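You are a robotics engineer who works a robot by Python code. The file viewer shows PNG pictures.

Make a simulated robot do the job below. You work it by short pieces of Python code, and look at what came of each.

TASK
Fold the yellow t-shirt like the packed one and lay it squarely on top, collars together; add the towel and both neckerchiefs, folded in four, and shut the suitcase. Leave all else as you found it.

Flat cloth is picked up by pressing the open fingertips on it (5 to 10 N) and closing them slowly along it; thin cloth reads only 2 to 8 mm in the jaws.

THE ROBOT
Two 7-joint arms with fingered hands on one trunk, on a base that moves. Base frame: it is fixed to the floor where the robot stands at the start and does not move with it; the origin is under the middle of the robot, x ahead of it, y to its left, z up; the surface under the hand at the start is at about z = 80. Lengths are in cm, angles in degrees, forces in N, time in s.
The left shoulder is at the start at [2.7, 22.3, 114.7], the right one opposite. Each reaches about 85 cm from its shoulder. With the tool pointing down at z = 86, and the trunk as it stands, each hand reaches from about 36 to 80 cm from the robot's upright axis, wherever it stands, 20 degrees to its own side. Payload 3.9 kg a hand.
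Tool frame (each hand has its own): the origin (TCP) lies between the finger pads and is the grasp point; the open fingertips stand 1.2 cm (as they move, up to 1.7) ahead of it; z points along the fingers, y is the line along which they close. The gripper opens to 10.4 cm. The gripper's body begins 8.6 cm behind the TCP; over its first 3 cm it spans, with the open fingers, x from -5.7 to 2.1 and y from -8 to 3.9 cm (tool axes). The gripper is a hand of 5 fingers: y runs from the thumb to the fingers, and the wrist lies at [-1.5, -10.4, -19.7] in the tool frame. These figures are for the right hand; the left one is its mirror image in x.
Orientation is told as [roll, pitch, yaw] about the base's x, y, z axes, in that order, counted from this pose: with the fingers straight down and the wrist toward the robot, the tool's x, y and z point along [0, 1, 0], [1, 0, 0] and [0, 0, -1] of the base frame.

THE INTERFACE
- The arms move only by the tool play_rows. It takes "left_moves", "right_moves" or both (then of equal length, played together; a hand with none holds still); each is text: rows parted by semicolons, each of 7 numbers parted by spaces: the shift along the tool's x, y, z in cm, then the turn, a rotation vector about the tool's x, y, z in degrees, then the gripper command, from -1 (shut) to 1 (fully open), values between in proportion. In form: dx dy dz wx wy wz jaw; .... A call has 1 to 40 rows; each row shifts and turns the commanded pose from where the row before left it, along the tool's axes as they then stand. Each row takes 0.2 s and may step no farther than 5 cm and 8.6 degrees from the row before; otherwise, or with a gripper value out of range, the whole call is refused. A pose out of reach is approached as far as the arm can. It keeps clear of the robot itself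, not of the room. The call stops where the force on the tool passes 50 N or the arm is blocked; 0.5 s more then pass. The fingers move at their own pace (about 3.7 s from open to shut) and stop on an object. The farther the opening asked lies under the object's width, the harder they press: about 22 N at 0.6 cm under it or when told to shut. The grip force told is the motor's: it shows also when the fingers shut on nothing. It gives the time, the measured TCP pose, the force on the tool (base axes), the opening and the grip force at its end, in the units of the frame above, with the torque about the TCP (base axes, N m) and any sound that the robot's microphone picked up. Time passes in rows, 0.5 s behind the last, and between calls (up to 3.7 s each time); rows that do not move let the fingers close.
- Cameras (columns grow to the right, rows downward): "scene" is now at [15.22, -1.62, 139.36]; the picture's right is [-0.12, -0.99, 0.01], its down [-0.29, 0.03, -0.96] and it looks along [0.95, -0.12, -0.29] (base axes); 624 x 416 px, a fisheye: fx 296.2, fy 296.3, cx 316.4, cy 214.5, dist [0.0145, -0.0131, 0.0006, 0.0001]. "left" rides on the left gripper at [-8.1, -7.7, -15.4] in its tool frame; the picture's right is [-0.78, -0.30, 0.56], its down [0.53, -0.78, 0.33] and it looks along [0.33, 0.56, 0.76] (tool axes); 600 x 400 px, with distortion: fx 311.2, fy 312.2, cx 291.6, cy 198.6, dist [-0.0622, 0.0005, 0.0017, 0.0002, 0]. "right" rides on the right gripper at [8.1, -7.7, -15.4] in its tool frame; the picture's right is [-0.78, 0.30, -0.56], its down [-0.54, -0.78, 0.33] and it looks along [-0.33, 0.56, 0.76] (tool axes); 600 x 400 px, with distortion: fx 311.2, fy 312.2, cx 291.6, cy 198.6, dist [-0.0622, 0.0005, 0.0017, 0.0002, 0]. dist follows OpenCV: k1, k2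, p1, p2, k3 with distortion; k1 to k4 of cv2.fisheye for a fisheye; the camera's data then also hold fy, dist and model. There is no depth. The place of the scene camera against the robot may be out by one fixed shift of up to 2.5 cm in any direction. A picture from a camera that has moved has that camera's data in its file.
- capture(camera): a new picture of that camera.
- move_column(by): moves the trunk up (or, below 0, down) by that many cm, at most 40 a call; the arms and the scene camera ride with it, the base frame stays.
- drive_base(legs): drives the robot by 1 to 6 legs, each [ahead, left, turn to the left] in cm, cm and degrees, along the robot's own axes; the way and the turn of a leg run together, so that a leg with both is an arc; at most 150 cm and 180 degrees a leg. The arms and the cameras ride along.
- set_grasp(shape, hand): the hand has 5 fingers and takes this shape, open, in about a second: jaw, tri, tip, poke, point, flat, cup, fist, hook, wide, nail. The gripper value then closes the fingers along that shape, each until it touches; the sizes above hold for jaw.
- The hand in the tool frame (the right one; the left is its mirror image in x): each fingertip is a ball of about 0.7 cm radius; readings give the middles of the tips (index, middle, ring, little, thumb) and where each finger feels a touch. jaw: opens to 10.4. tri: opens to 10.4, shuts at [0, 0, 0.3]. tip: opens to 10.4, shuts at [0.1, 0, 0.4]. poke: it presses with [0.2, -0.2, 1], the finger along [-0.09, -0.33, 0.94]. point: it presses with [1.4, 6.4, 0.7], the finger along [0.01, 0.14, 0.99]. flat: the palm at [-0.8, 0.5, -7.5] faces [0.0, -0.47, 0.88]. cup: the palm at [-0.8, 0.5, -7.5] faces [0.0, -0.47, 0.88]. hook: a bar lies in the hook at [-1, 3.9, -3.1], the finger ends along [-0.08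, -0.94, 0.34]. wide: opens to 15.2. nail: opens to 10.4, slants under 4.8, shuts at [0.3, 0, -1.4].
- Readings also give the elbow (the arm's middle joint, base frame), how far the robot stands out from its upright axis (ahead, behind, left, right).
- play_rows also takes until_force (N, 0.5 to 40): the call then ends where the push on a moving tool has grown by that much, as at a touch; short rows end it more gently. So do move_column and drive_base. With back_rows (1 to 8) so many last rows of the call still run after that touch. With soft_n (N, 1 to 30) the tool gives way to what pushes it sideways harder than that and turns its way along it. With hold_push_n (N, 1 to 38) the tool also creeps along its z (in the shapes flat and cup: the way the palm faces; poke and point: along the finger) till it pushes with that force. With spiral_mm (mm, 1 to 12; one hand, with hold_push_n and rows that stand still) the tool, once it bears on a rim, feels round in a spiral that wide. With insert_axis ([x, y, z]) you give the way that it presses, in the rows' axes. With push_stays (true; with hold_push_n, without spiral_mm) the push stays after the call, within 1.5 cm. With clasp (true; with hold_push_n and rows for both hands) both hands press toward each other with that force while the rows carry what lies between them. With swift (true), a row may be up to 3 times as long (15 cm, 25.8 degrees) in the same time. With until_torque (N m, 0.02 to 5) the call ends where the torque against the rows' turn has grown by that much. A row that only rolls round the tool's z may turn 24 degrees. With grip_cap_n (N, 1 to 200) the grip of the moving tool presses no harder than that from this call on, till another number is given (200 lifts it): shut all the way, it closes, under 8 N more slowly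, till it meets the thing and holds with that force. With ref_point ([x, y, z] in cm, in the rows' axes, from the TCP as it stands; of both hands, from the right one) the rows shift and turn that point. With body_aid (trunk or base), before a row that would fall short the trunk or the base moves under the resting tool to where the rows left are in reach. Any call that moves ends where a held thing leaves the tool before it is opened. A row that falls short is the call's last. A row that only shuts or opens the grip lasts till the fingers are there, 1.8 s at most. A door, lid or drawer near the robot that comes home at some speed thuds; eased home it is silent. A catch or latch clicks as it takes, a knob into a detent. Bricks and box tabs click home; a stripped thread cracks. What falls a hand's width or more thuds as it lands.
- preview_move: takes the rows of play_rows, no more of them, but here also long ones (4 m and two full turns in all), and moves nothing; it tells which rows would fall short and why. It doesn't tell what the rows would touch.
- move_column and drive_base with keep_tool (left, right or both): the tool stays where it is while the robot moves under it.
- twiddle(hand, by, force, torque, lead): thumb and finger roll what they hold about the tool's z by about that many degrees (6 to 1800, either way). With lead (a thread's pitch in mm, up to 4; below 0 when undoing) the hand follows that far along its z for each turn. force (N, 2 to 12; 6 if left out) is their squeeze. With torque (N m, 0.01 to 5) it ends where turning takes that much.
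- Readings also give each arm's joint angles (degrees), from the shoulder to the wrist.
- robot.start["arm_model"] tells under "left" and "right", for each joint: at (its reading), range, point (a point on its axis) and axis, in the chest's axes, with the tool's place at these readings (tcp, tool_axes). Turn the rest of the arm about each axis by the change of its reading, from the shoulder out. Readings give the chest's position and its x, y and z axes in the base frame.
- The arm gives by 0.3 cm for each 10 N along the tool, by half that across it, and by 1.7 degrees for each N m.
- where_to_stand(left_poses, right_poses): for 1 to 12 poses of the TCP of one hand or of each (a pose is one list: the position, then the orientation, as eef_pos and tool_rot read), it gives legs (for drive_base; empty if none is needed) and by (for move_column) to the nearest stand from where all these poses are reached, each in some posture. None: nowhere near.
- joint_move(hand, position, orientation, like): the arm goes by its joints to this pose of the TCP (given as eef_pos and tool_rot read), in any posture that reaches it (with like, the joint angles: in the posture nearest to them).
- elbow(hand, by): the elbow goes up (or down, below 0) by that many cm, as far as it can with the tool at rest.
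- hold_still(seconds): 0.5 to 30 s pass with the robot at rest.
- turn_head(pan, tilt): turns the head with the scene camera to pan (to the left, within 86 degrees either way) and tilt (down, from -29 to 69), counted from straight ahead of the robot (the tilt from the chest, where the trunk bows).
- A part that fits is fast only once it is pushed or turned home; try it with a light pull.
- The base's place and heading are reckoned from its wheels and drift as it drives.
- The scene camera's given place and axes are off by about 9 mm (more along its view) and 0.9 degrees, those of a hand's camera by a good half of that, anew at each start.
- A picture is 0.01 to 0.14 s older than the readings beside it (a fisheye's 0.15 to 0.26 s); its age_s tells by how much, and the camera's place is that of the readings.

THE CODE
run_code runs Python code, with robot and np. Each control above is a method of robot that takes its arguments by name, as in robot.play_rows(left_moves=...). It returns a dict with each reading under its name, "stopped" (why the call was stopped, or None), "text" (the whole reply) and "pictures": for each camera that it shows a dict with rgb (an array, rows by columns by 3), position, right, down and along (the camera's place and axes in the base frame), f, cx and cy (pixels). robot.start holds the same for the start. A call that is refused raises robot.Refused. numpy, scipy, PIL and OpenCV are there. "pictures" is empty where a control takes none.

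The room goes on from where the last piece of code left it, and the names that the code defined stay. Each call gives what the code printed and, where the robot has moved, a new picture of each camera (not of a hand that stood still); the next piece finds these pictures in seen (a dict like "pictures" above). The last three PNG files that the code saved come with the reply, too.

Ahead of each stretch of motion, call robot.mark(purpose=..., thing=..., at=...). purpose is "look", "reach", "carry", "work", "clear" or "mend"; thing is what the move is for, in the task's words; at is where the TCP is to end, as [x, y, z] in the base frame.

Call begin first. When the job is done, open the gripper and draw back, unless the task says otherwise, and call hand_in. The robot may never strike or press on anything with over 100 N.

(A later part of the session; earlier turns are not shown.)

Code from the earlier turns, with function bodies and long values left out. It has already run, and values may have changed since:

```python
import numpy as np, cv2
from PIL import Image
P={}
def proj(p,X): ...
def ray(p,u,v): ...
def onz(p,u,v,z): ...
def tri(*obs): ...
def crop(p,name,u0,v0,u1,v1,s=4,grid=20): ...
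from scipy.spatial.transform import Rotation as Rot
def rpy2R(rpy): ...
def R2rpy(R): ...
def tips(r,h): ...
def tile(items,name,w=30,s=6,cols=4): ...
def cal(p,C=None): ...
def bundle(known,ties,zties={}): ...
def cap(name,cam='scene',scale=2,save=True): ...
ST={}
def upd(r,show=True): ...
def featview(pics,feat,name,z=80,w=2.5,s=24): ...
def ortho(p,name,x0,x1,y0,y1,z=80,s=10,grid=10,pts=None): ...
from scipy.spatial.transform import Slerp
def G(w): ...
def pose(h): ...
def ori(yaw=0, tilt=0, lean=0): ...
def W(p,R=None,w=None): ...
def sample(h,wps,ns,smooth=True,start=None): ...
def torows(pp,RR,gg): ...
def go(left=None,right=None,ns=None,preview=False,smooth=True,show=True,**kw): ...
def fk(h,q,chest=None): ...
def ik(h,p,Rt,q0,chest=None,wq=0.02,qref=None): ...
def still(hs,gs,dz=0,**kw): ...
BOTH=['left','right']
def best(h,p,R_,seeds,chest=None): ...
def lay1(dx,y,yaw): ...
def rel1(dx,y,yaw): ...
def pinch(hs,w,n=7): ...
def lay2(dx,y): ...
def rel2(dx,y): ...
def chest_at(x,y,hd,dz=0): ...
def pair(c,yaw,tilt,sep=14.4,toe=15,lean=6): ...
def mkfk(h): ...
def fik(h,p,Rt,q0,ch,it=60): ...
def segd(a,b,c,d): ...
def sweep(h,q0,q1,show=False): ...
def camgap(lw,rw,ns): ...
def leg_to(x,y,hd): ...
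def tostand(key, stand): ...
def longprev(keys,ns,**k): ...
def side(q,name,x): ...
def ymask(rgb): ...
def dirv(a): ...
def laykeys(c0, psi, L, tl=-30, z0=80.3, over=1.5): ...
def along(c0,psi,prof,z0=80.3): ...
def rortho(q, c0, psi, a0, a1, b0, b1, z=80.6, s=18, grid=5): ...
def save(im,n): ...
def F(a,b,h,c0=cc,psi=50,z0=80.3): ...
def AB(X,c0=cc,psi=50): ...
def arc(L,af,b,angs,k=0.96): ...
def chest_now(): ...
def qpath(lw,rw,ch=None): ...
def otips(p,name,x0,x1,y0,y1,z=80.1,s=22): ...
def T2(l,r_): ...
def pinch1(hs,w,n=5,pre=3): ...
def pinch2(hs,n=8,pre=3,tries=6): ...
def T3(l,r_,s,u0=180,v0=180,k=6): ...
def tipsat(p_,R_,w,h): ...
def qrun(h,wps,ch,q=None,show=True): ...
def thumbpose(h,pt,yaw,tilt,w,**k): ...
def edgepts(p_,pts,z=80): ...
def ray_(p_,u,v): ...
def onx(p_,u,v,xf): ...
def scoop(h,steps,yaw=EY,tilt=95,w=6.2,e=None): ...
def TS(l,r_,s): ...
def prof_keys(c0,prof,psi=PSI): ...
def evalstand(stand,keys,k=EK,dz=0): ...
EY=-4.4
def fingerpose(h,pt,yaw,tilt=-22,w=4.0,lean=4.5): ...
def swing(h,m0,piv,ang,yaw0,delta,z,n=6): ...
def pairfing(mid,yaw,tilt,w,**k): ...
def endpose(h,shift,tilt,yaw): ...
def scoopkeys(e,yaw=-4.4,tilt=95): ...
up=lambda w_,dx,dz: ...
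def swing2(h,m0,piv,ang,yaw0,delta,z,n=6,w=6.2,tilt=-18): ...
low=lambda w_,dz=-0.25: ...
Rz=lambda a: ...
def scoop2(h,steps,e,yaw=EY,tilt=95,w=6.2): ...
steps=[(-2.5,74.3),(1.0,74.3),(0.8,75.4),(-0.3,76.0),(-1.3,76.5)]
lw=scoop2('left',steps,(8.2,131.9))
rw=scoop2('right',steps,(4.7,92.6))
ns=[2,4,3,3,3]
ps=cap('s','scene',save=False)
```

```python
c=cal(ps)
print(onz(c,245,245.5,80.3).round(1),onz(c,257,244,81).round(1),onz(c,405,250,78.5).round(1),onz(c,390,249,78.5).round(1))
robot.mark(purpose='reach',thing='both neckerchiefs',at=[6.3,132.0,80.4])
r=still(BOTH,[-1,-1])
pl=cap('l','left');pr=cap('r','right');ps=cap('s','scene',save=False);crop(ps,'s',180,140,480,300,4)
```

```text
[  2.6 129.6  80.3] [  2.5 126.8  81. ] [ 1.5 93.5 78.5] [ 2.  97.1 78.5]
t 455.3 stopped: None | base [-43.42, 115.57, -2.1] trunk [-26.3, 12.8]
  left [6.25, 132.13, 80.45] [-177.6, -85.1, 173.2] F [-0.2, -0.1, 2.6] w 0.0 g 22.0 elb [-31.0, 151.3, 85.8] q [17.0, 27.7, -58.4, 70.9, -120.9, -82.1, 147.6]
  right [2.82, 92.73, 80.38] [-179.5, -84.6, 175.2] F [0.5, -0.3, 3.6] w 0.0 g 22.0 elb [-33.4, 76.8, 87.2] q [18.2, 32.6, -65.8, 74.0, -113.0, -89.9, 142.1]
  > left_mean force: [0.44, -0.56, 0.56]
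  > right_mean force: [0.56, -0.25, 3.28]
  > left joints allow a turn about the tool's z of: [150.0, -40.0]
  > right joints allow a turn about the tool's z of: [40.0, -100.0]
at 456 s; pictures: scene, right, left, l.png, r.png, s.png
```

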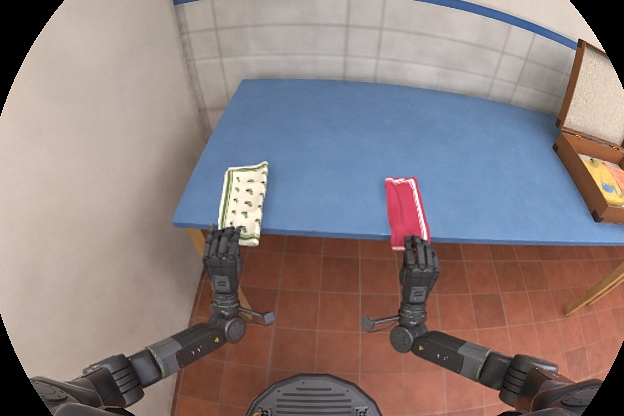

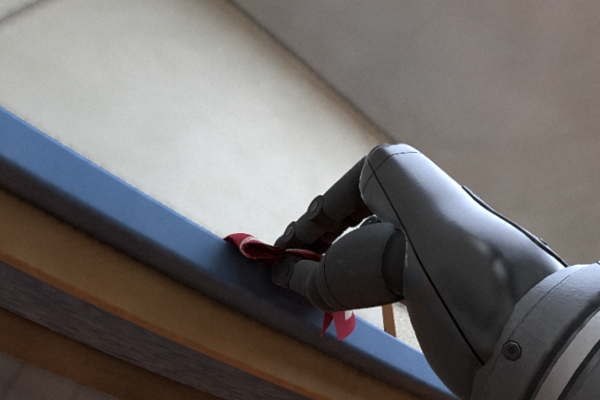

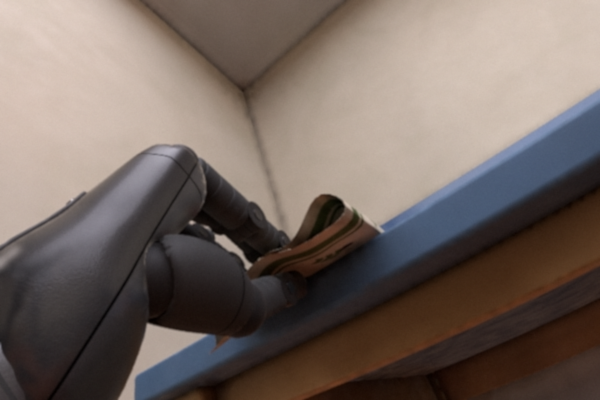

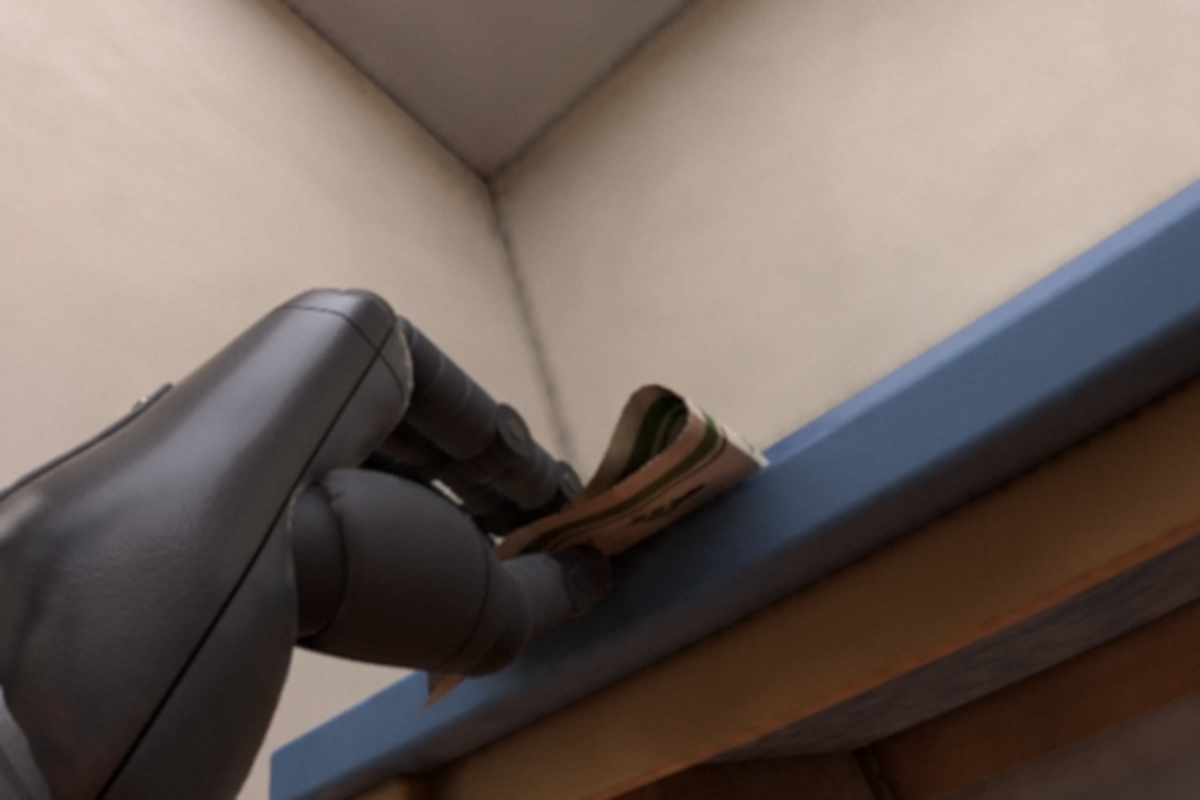

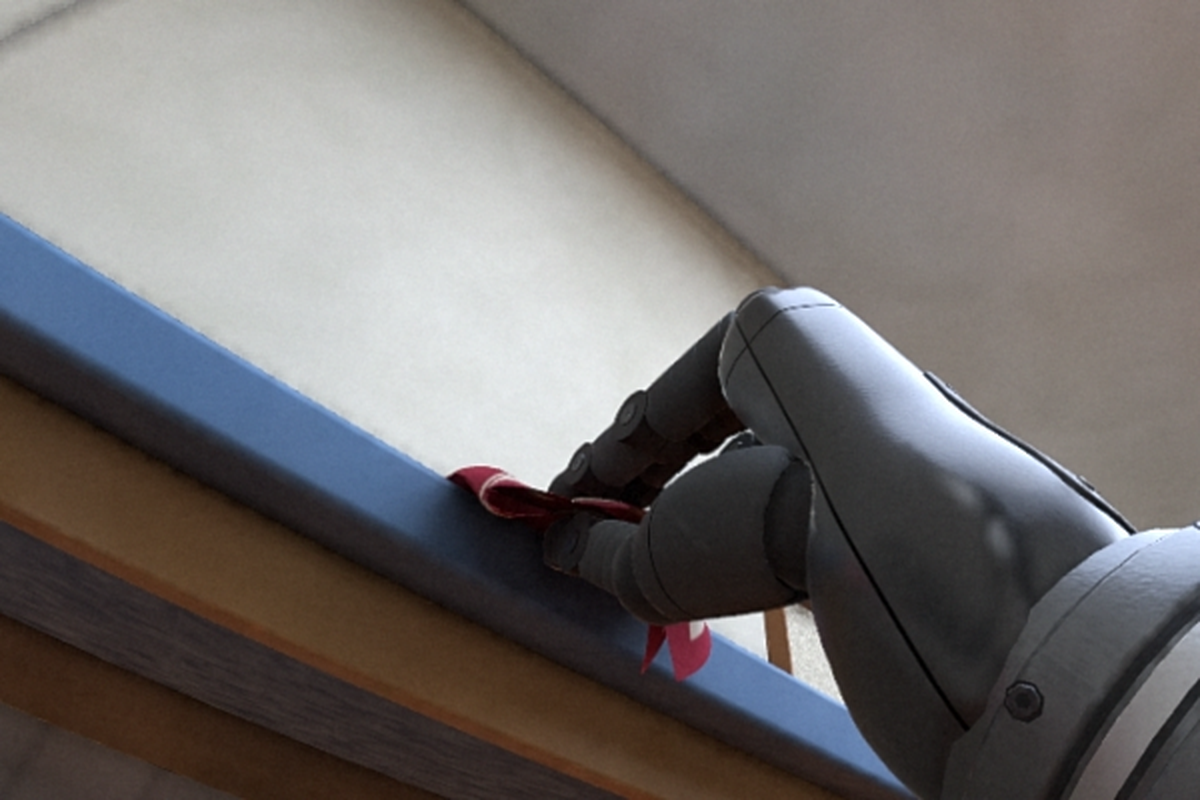

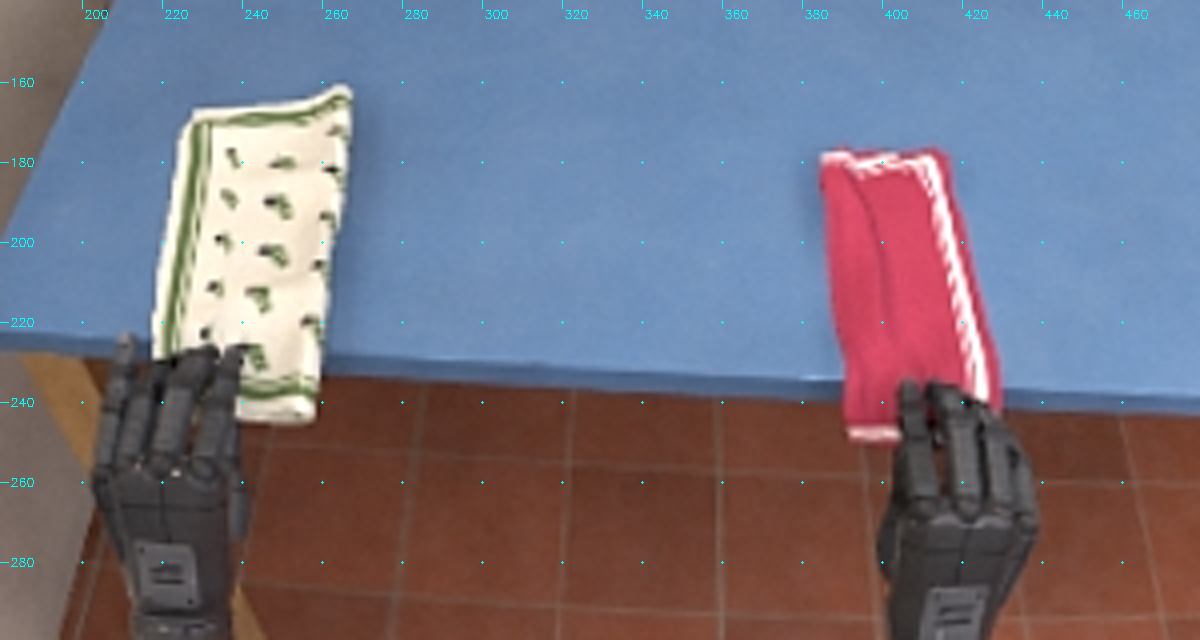

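```python
def evalh(h,stand,wps,dz=0,show=False):
    ch=chest_at(*stand,dz);q=np.array(ST[h+'_joint angles']);worst=99;we=0
    p0,R0_=pose(h);b=ST['robot x, y, heading'];Rz=Rot.from_euler('z',stand[2]-b[2],degrees=True).as_matrix()
    p0=Rz@(p0-[b[0],b[1],0])+[stand[0],stand[1],0];R0_=Rz@R0_
    sl=Slerp([0,1],Rot.from_matrix([R0_,wps[0][1]]))
    for p_,R_ in [(p0+(wps[0][0]-p0)*t,sl(t).as_matrix()) for t in (0.2,0.4,0.6,0.8)]+[(w_[0],w_[1]) for w_ in wps]:
        q,e,m,Pj=fik(h,p_,R_,q,ch,it=25);worst=min(worst,m);we=max(we,e)
        if show: print(h,p_.round(1),q.round(0),round(e,2),round(m),'elb',Pj[3].round(0))
    return round(worst),round(we,1)
def profR(y,yaw=-3):
    return [W([x,y,z],ori(yaw,t,0)) for x,z,t in [(21,113,35),(22,103,15),(17,101,5),(12.5,94,-10),(13.5,88,-22),(19.5,83,-32),(23,90,-30),(20,102,0)]]
for sx in (-24,-28,-33,-38):
    for sy in (-8,-14,-20):
        for dz in (0,8):
            print(sx,sy,dz,evalh('left',(sx,sy,-3),profR(-13),dz),evalh('right',(sx,sy,-3),profR(-25),dz))
```

```text
-24 -8 0 (0, np.float64(12.1)) (0, np.float64(2.1))
-24 -8 8 (0, np.float64(1.5)) (1, np.float64(0.0))
-24 -14 0 (0, np.float64(14.1)) (0, np.float64(15.3))
-24 -14 8 (0, np.float64(1.2)) (0, np.float64(2.3))
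-24 -20 0 (0, np.float64(16.6)) (0, np.float64(13.7))
-24 -20 8 (0, np.float64(4.8)) (0, np.float64(1.2))
-28 -8 0 (0, np.float64(5.0)) (4, np.float64(0.0))
-28 -8 8 (1, np.float64(0.0)) (8, np.float64(0.0))
-28 -14 0 (0, np.float64(9.9)) (4, np.float64(0.0))
-28 -14 8 (0, np.float64(0.0)) (7, np.float64(0.0))
-28 -20 0 (3, np.float64(0.0)) (0, np.float64(7.2))
-28 -20 8 (6, np.float64(0.0)) (1, np.float64(0.0))
-33 -8 0 (8, np.float64(0.0)) (12, np.float64(0.0))
-33 -8 8 (9, np.float64(0.0)) (16, np.float64(0.0))
-33 -14 0 (9, np.float64(0.0)) (14, np.float64(0.0))
-33 -14 8 (9, np.float64(0.0)) (14, np.float64(0.0))
-33 -20 0 (13, np.float64(0.0)) (9, np.float64(0.0))
-33 -20 8 (14, np.float64(0.0)) (10, np.float64(0.0))
-38 -8 0 (7, np.float64(0.3)) (19, np.float64(0.0))
-38 -8 8 (5, np.float64(1.5)) (24, np.float64(0.0))
-38 -14 0 (14, np.float64(0.0)) (18, np.float64(0.0))
-38 -14 8 (17, np.float64(0.0)) (21, np.float64(0.0))
-38 -20 0 (17, np.float64(0.0)) (15, np.float64(0.0))
-38 -20 8 (21, np.float64(0.0)) (8, np.float64(0.0))
at 456 s; pictures: none, as the robot has not moved
```

```python
d=dirv(EY)
def lift(h,prof):
    p0=pose(h)[0]
    return [W(p0+d*s+[0,0,hh],ori(EY,t,0)) for s,hh,t in prof]
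prof=[(0.0,3,90),(2.5,10,73),(6,20,52),(8.5,28,40),(9.5,33,35)]
lw=lift('left',prof);rw=lift('right',prof);ns=[3,5,6,5,4]
qpath(lw,rw);print(camgap(lw,rw,ns).min())
r=go(lw,rw,ns,preview=True)
if 'every row is in reach' in r['text']:
    robot.mark(purpose='carry',thing='both neckerchiefs',at=[float(v) for v in lw[-1][0].round(1)])
    r=go(lw,rw,ns)
    pl=cap('l','left');pr=cap('r','right');ps=cap('s','scene')
```

```text
left [  6.2 132.1  83.4] [  17.   34.  -60.   85. -113.  -75.  139.] 0.0 33.0 elb [-32. 155.  87.]
left [  8.7 131.9  90.4] [ 15.  41. -49. 111. -83. -53. 111.] 0.0 33.0 elb [-32. 158.  90.]
left [ 12.2 131.7 100.4] [ 37.  45. -44. 127. -18. -60.  67.] 0.0 17.0 elb [-24. 160.  95.]
left [ 14.7 131.5 108.4] [ 61.  43. -45. 122.  14. -75.  54.] 0.0 22.0 elb [-17. 159. 102.]
left [ 15.7 131.4 113.4] [ 76.  43. -50. 116.  28. -80.  53.] 0.0 28.0 elb [-15. 158. 108.]
right [ 2.8 92.7 83.4] [  13.   37.  -59.   88. -111.  -79.  136.] 0.0 36.0 elb [-36.  75.  88.]
right [ 5.3 92.5 90.4] [ 11.  45. -48. 115. -83. -59. 111.] 0.0 29.0 elb [-37.  71.  91.]
right [  8.8  92.3 100.4] [ 31.  49. -40. 131. -20. -64.  69.] 0.0 13.0 elb [-30.  69.  96.]
right [ 11.3  92.1 108.4] [ 56.  48. -40. 127.  14. -79.  56.] 0.0 17.0 elb [-23.  69. 102.]
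right [ 12.3  92.  113.4] [ 74.  49. -48. 121.  28. -83.  55.] 0.0 23.0 elb [-20.  69. 108.]
23.4
every row is in reach
left fingertips at the last pose, as now bent (base frame): [[16.2, 130.7, 113.1], [16.3, 132.1, 113.0], [16.0, 133.9, 113.3], [18.8, 135.3, 116.7], [15.0, 131.2, 112.4]]
right fingertips at the last pose, as now bent (base frame): [[13.0, 92.5, 113.2], [12.9, 90.9, 113.1], [12.2, 89.3, 113.3], [11.5, 87.8, 114.4], [11.8, 92.1, 112.4]]
t 461.8 stopped: None | base [-43.42, 115.57, -2.1] trunk [-26.3, 12.8]
  left [15.82, 131.21, 113.33] [0.1, -35.1, -4.5] F [-0.1, -0.4, 0.3] w 0.0 g 21.7 elb [-13.9, 155.7, 104.5] q [68.0, 37.0, -39.1, 116.4, 24.1, -83.9, 45.1]
  right [12.41, 92.0, 113.31] [-0.2, -34.8, -4.5] F [0.3, -0.2, 0.6] w 0.0 g 22.0 elb [-19.2, 70.0, 106.5] q [69.9, 45.6, -41.8, 121.2, 26.4, -86.0, 51.5]
  > left joints allow a turn about the tool's z of: [220.0, -50.0]
  > right joints allow a turn about the tool's z of: [40.0, -220.0]
at 462 s; pictures: scene, right, left, l.png, r.png, s.png
```

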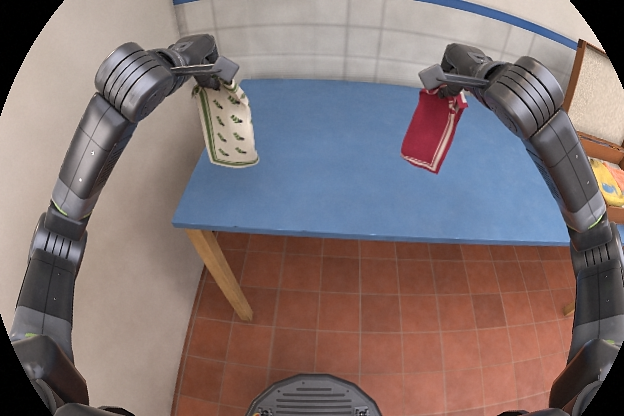

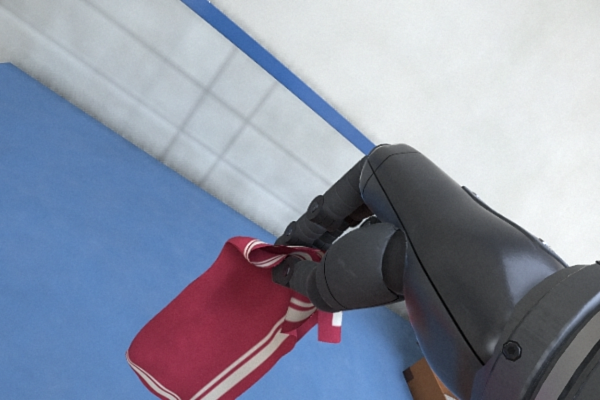

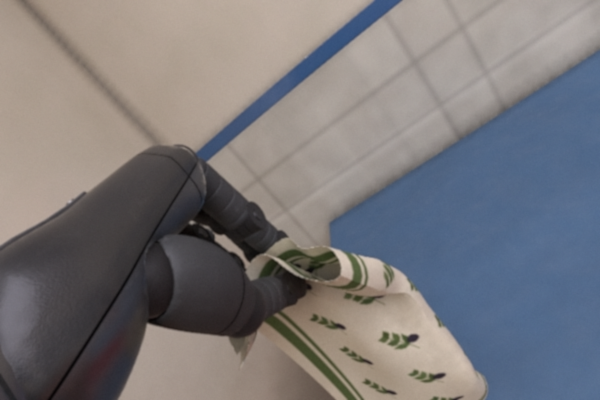

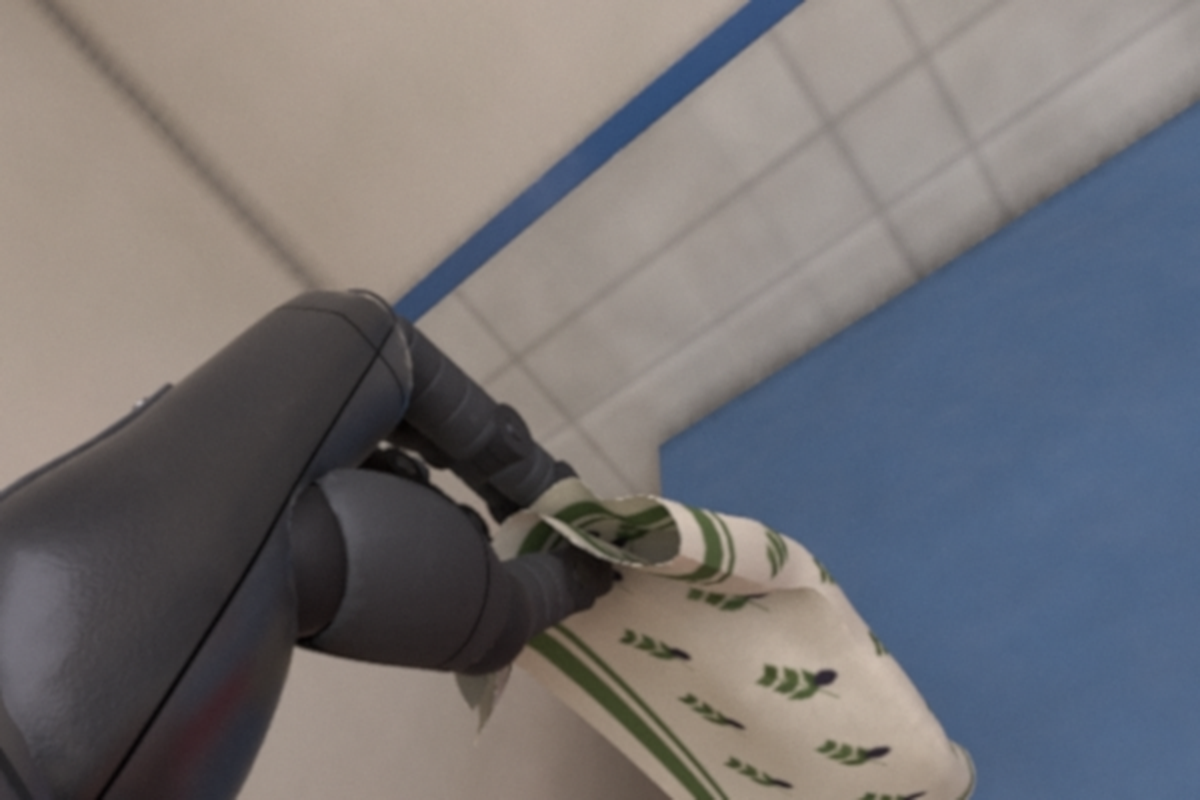

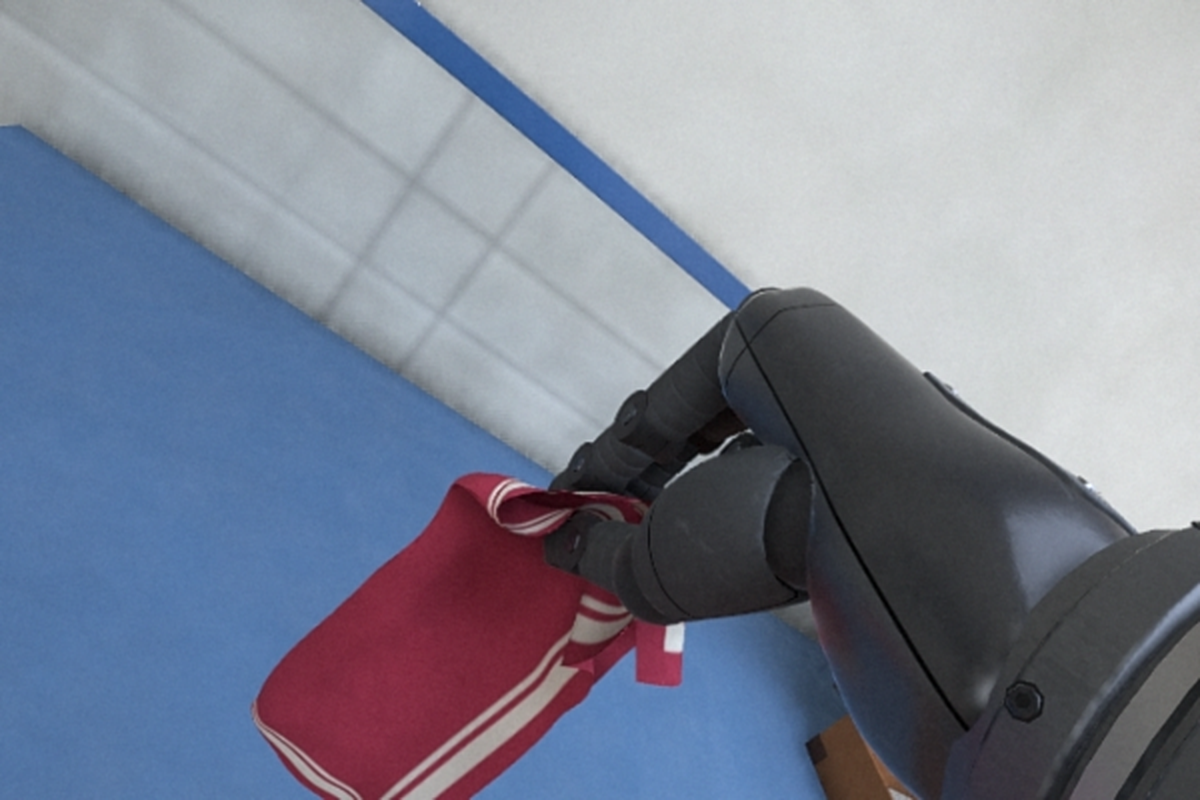

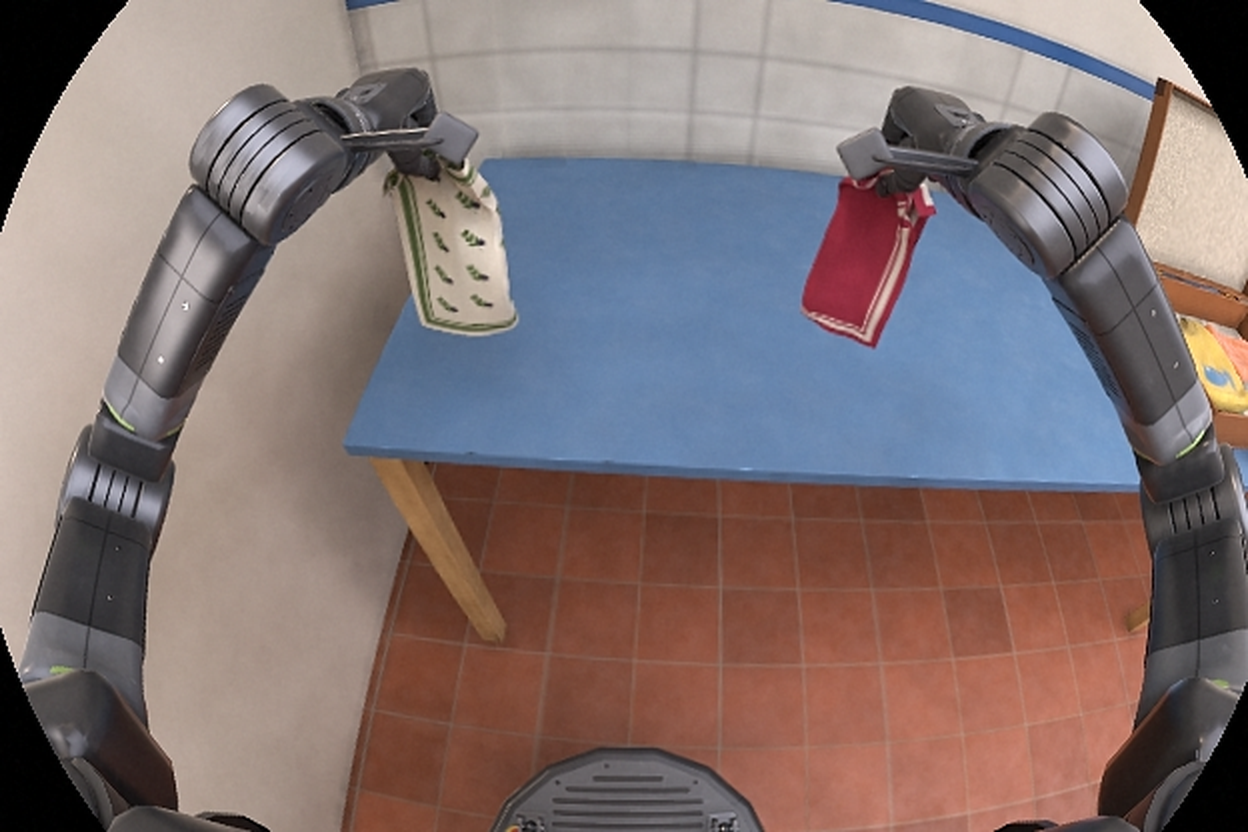

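```python
print(ST['left_fingertips'],ST['stands out'])
c=cal(ps)
for uv in [(420/2,322/2),(516/2,326/2),(470/2,334/2)]: print(onx(c,*uv,lambda y:16))
for uv in [(803/2,314/2),(874/2,346/2)]: print(onx(c,*uv,lambda y:13))
print(tri((cal(pr),252/2,712/2),(c,803/2,314/2)))
print([(k,np.round(v['position'],0).tolist()) for k,v in P.items() if v['cam']=='scene'])
Image.fromarray(robot.start['pictures']['scene']['rgb']).resize((1248,832)).save('st.png')
```

```text
[[-0.53, 0.24, 0.45], [0.83, 0.19, 0.49], [2.72, 0.0, -0.06], [4.31, 4.17, -1.18], [-0.07, -1.19, 0.38]] [62.0, 39.0, 49.0, 53.0]
[16.0, 137.56, 94.69]
[16.0, 126.46, 93.5]
[16.0, 132.0, 92.51]
[13.0, 95.45, 97.85]
[13.0, 85.68, 93.37]
(array([16.34, 94.75, 93.6 ]), [array([0.2, 0.6]), array([-0.2, -0.2])])
[('s0', [12.0, -0.0, 132.0]), ('s_left', [9.0, 8.0, 132.0]), ('s_right', [8.0, -9.0, 133.0]), ('st_scene', [15.0, -2.0, 139.0]), ('a0', [-5.0, 49.0, 132.0]), ('b1', [-5.0, 49.0, 132.0]), ('b2', [-5.0, 63.0, 132.0]), ('b3', [-5.0, 63.0, 132.0]), ('b4', [-5.0, 63.0, 132.0]), ('c0', [-5.0, 63.0, 132.0]), ('c1', [-5.0, 63.0, 132.0]), ('c2', [-5.0, 63.0, 132.0]), ('c3', [-5.0, 63.0, 132.0]), ('d0', [-5.0, 27.0, 132.0]), ('d1', [-6.0, 27.0, 132.0]), ('d2', [-5.0, 27.0, 132.0]), ('d3', [-12.0, 6.0, 132.0]), ('e0', [-12.0, 6.0, 132.0]), ('e1', [-12.0, 6.0, 132.0]), ('e2', [-12.0, 6.0, 132.0]), ('e3', [-12.0, 6.0, 132.0]), ('f0', [-6.0, 89.0, 132.0]), ('f1', [-6.0, 89.0, 132.0]), ('f2', [-6.0, 89.0, 132.0]), ('f3', [-5.0, 89.0, 132.0]), ('f4', [-5.0, 89.0, 132.0]), ('f6', [-6.0, 89.0, 132.0]), ('f7', [-6.0, 89.0, 132.0]), ('f8', [-6.0, 89.0, 132.0]), ('f9', [-6.0, 89.0, 132.0]), ('g0', [-6.0, 89.0, 132.0]), ('g1', [-14.0, 81.0, 132.0]), ('g2', [-14.0, 81.0, 132.0]), ('g3', [-14.0, 81.0, 132.0]), ('g4', [-14.0, 81.0, 132.0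]), ('g5', [-14.0, 81.0, 132.0]), ('t_case', [-12.0, -8.0, 132.0]), ('s1', [-31.0, 115.0, 132.0]), ('n0', [-9.0, 114.0, 132.0]), ('s', [-31.0, 115.0, 132.0])]
at 462 s; pictures: st.png
```

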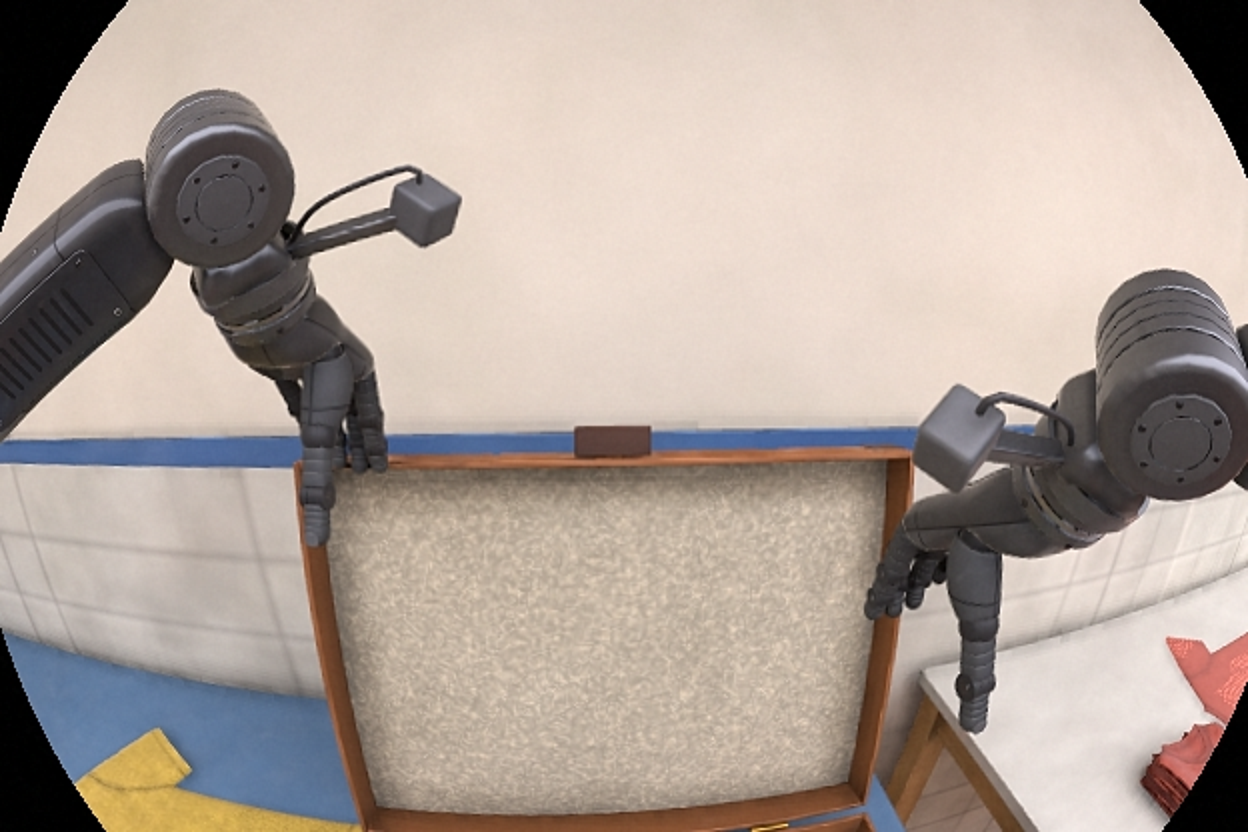

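```python
Image.fromarray(P['s_right']['rgb']).resize((1248,832)).save('st.png')
Image.fromarray(P['t_case']['rgb']).resize((1248,832)).save('st2.png')
```

```text
at 462 s; pictures: st.png, st2.png
```

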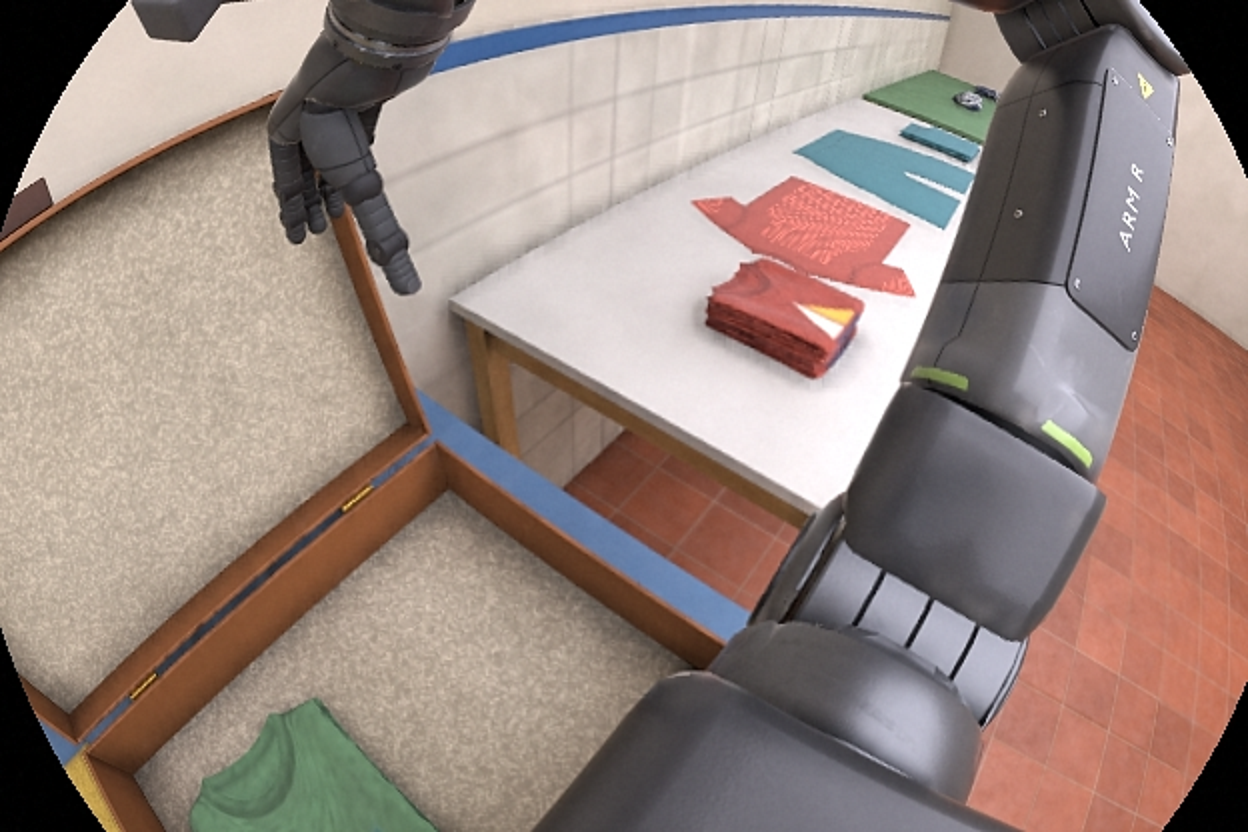

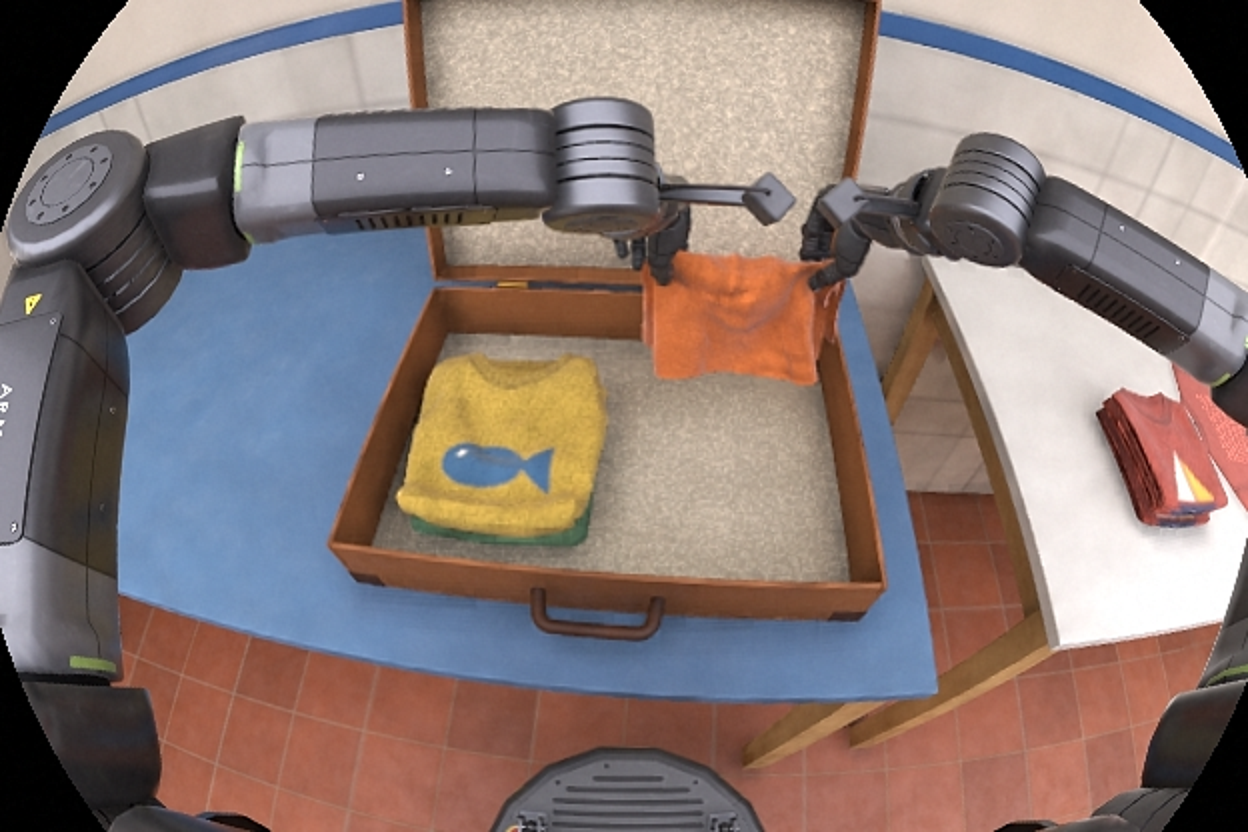

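```python
leg=leg_to(-38.5,-14,-3);print(leg)
robot.mark(purpose='carry',thing='both neckerchiefs',at=[17,-38,113])
r=upd(robot.drive_base(legs=[leg]))
pl=cap('l','left');pr=cap('r','right');ps=cap('s','scene')
```

```text
[10.7, -129.2, -0.9]
t 469.6 stopped: None | base [-37.21, -14.21, -3.9] trunk [-26.3, 12.8]
  left [21.96, -0.86, 113.28] [0.1, -35.1, -6.6] F [0.4, 0.1, 0.3] w 0.0 g 21.8 elb [-6.8, 24.7, 104.5] q [68.0, 37.0, -39.1, 116.4, 24.1, -83.9, 45.1]
  right [17.11, -39.91, 113.27] [-0.2, -34.8, -6.6] F [0.1, -0.3, 0.7] w 0.0 g 21.6 elb [-15.3, -60.7, 106.5] q [69.9, 45.6, -41.8, 121.2, 26.3, -86.0, 51.5]
at 470 s; pictures: scene, right, left, l.png, r.png, s.png
```

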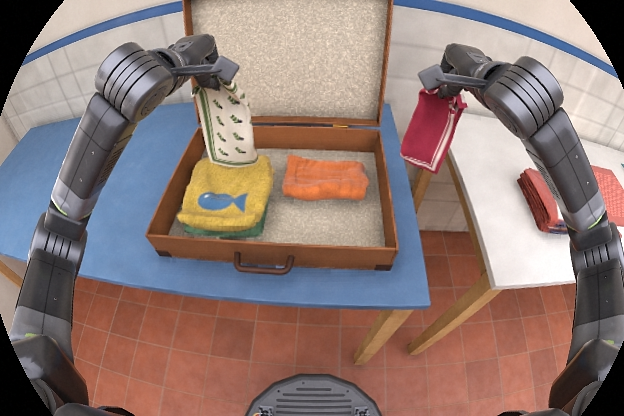

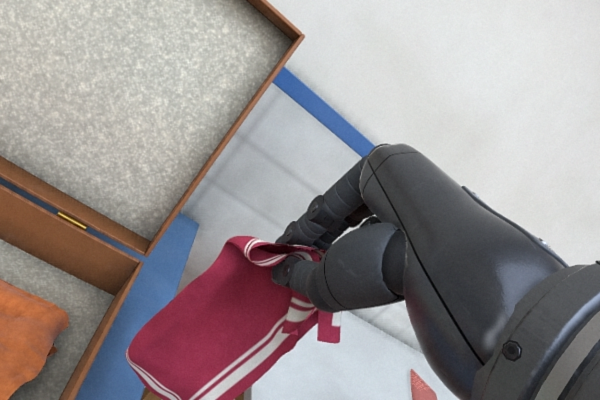

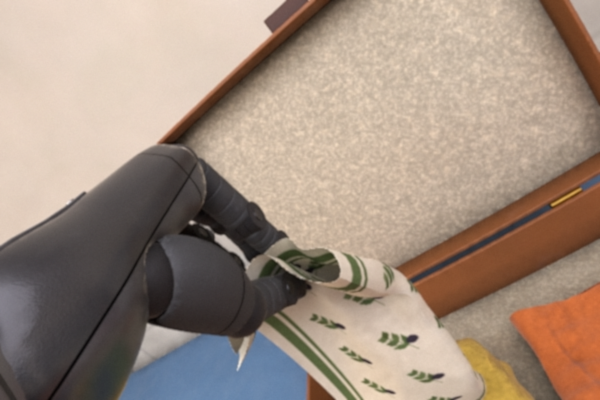

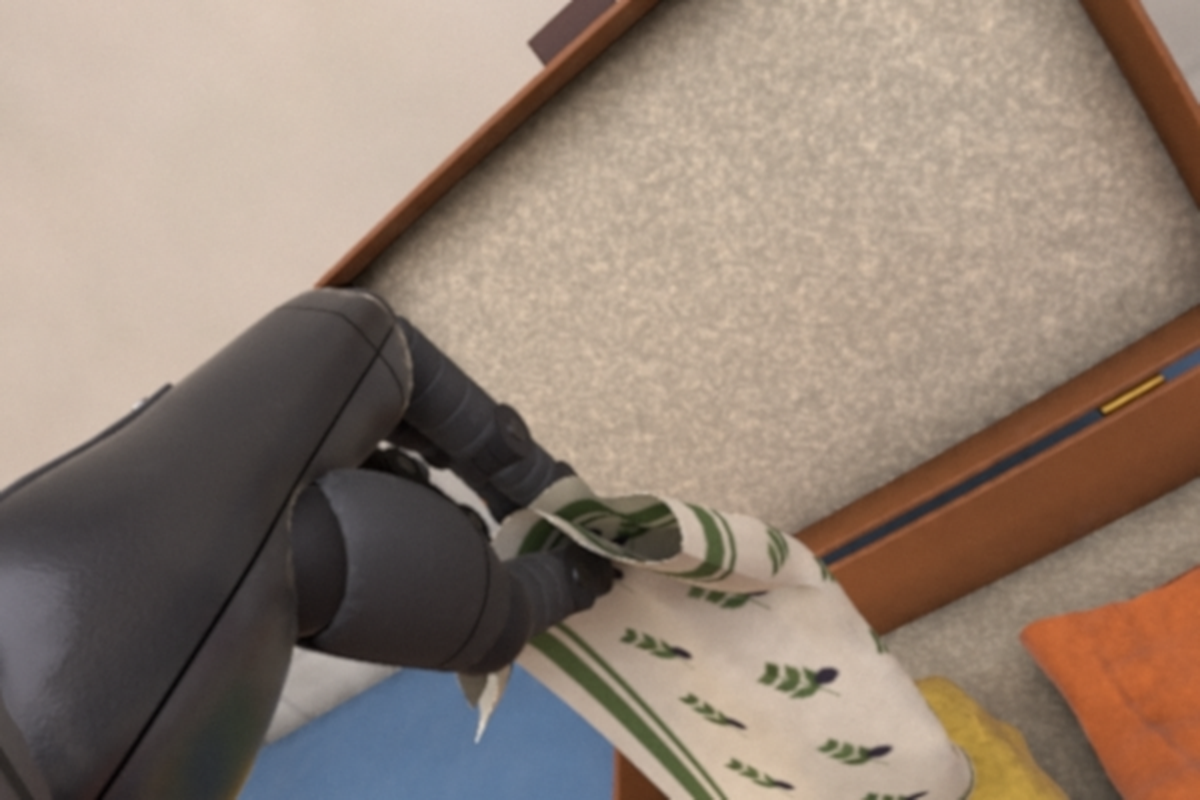

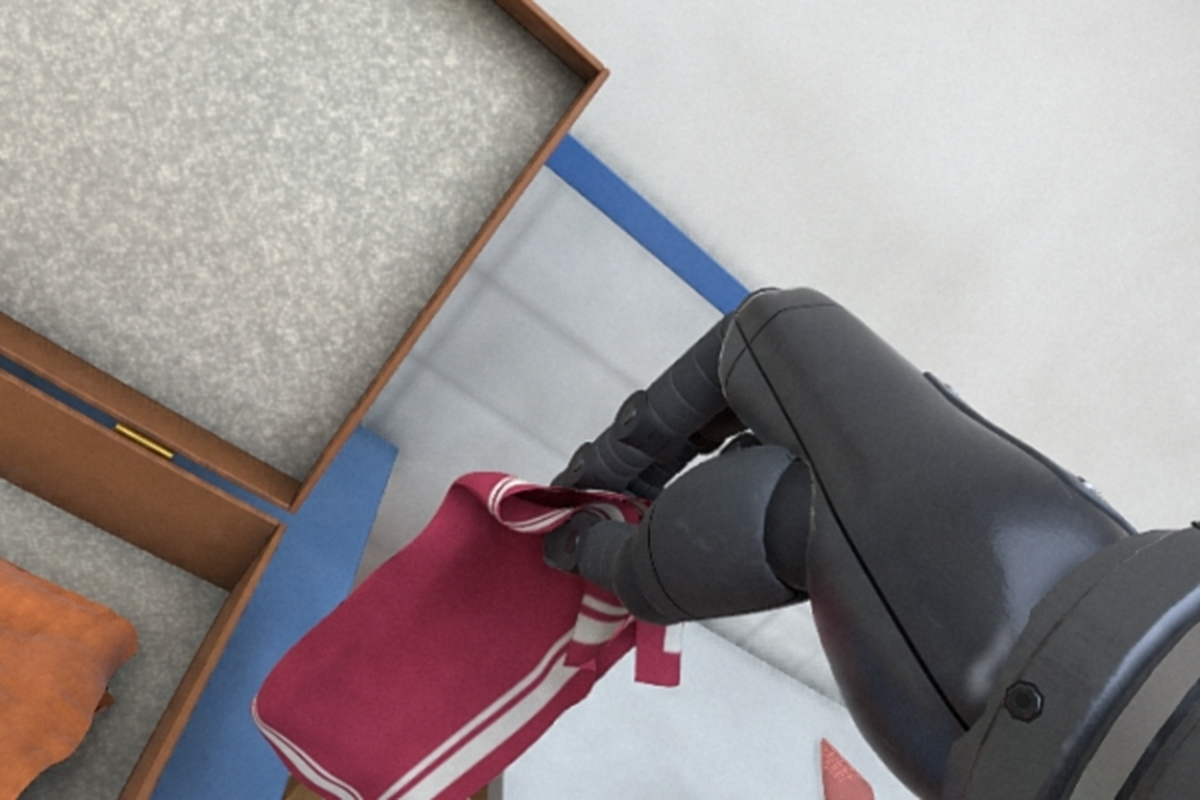

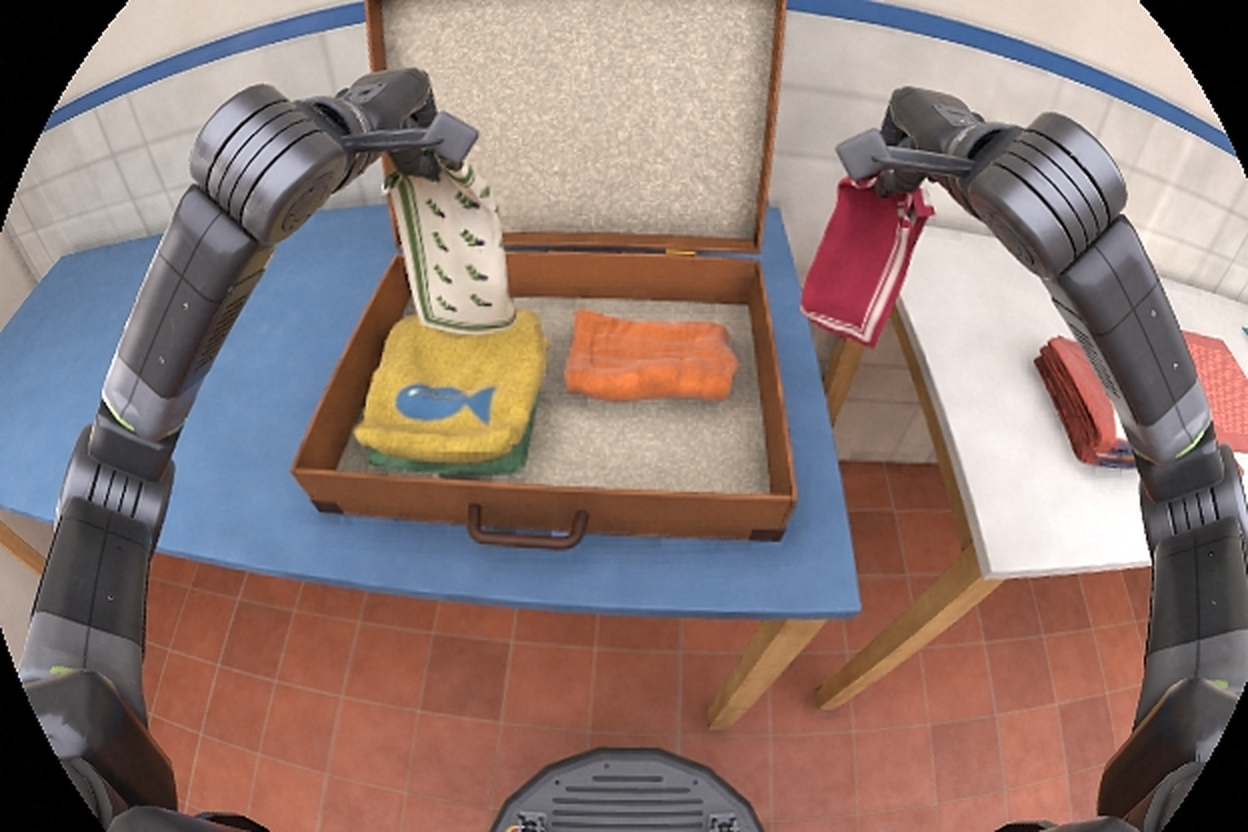

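```python
c=cal(ps);P['case2']=ps;P['case2l']=pl;P['case2r']=pr
for n,uv,z in [('front rim L',(292,469),88),('front rim R',(796,498),88),('back rim R',(762,259),88),('back floor R',(748,303),80.3),('floor R',(770,492),80.3),('towel front L',(568,392),81),('towel front mid',(650,402),81),('towel front R',(730,401),81),('green R',(528,470),81),('green R2',(540,410),82),('yellow R',(547,350),84)]:
    print(n,onz(c,uv[0]/2,uv[1]/2,z).round(1))
cr=cal(pr);cl=cal(pl)
print('back rim R',tri((cr,286/2,524/2),(c,762/2,259/2)))
print('hinge',tri((cr,145/2,441/2),(c,681/2,252/2),(cl,1132/2,396/2)))
print('towel corner',tri((cl,1021/2,632/2),(c,577/2,311/2)))
print('lid top R', onx(cr,609/2,71/2,lambda y:52))
print('red corner',tri((cr,252/2,712/2),(c,803/2,314/2)))
print('white corner',tri((cl,972/2,775/2),(c,518/2,322/2)))
ortho(c,'o',0,50,-40,25,z=80.3,s=18,grid=5)
crop(ps,'s',130,110,430,280,4)
```

```text
front rim L [ 7.4 18.7 88. ]
front rim R [  1.3 -32.9  88. ]
back rim R [ 39.2 -37.6  88. ]
back floor R [ 38.8 -36.6  80.3]
floor R [  6.8 -32.9  80.3]
towel front L [ 22.2 -10.8  81. ]
towel front mid [ 20.  -20.6  81. ]
towel front R [ 19.6 -30.4  81. ]
green R [11.  -6.3 81. ]
green R2 [18.7 -7.5 82. ]
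yellow R [26.7 -8.3 84. ]
back rim R (array([ 37.87, -37.12,  89.08]), [array([-0.2,  0.8]), array([-0.1, -0.4])])
hinge (array([ 41.06, -26.53,  88.05]), [array([-0.1,  0.1]), array([-0. , -0.4]), array([0.5, 0.5])])
towel corner (array([ 34.8 , -11.98,  83.26]), [array([0.4, 0. ]), array([-0.2, -0.1])])
lid top R [52.0, -39.16, 126.52]
red corner (array([ 20.96, -37.24,  93.78]), [array([0.2, 0.7]), array([-0.2, -0.2])])
white corner (array([24.57, -5.57, 90.75]), [array([ 1.7, -1.2]), array([-0.8,  0.1])])
at 470 s; pictures: o.png, s.png
```

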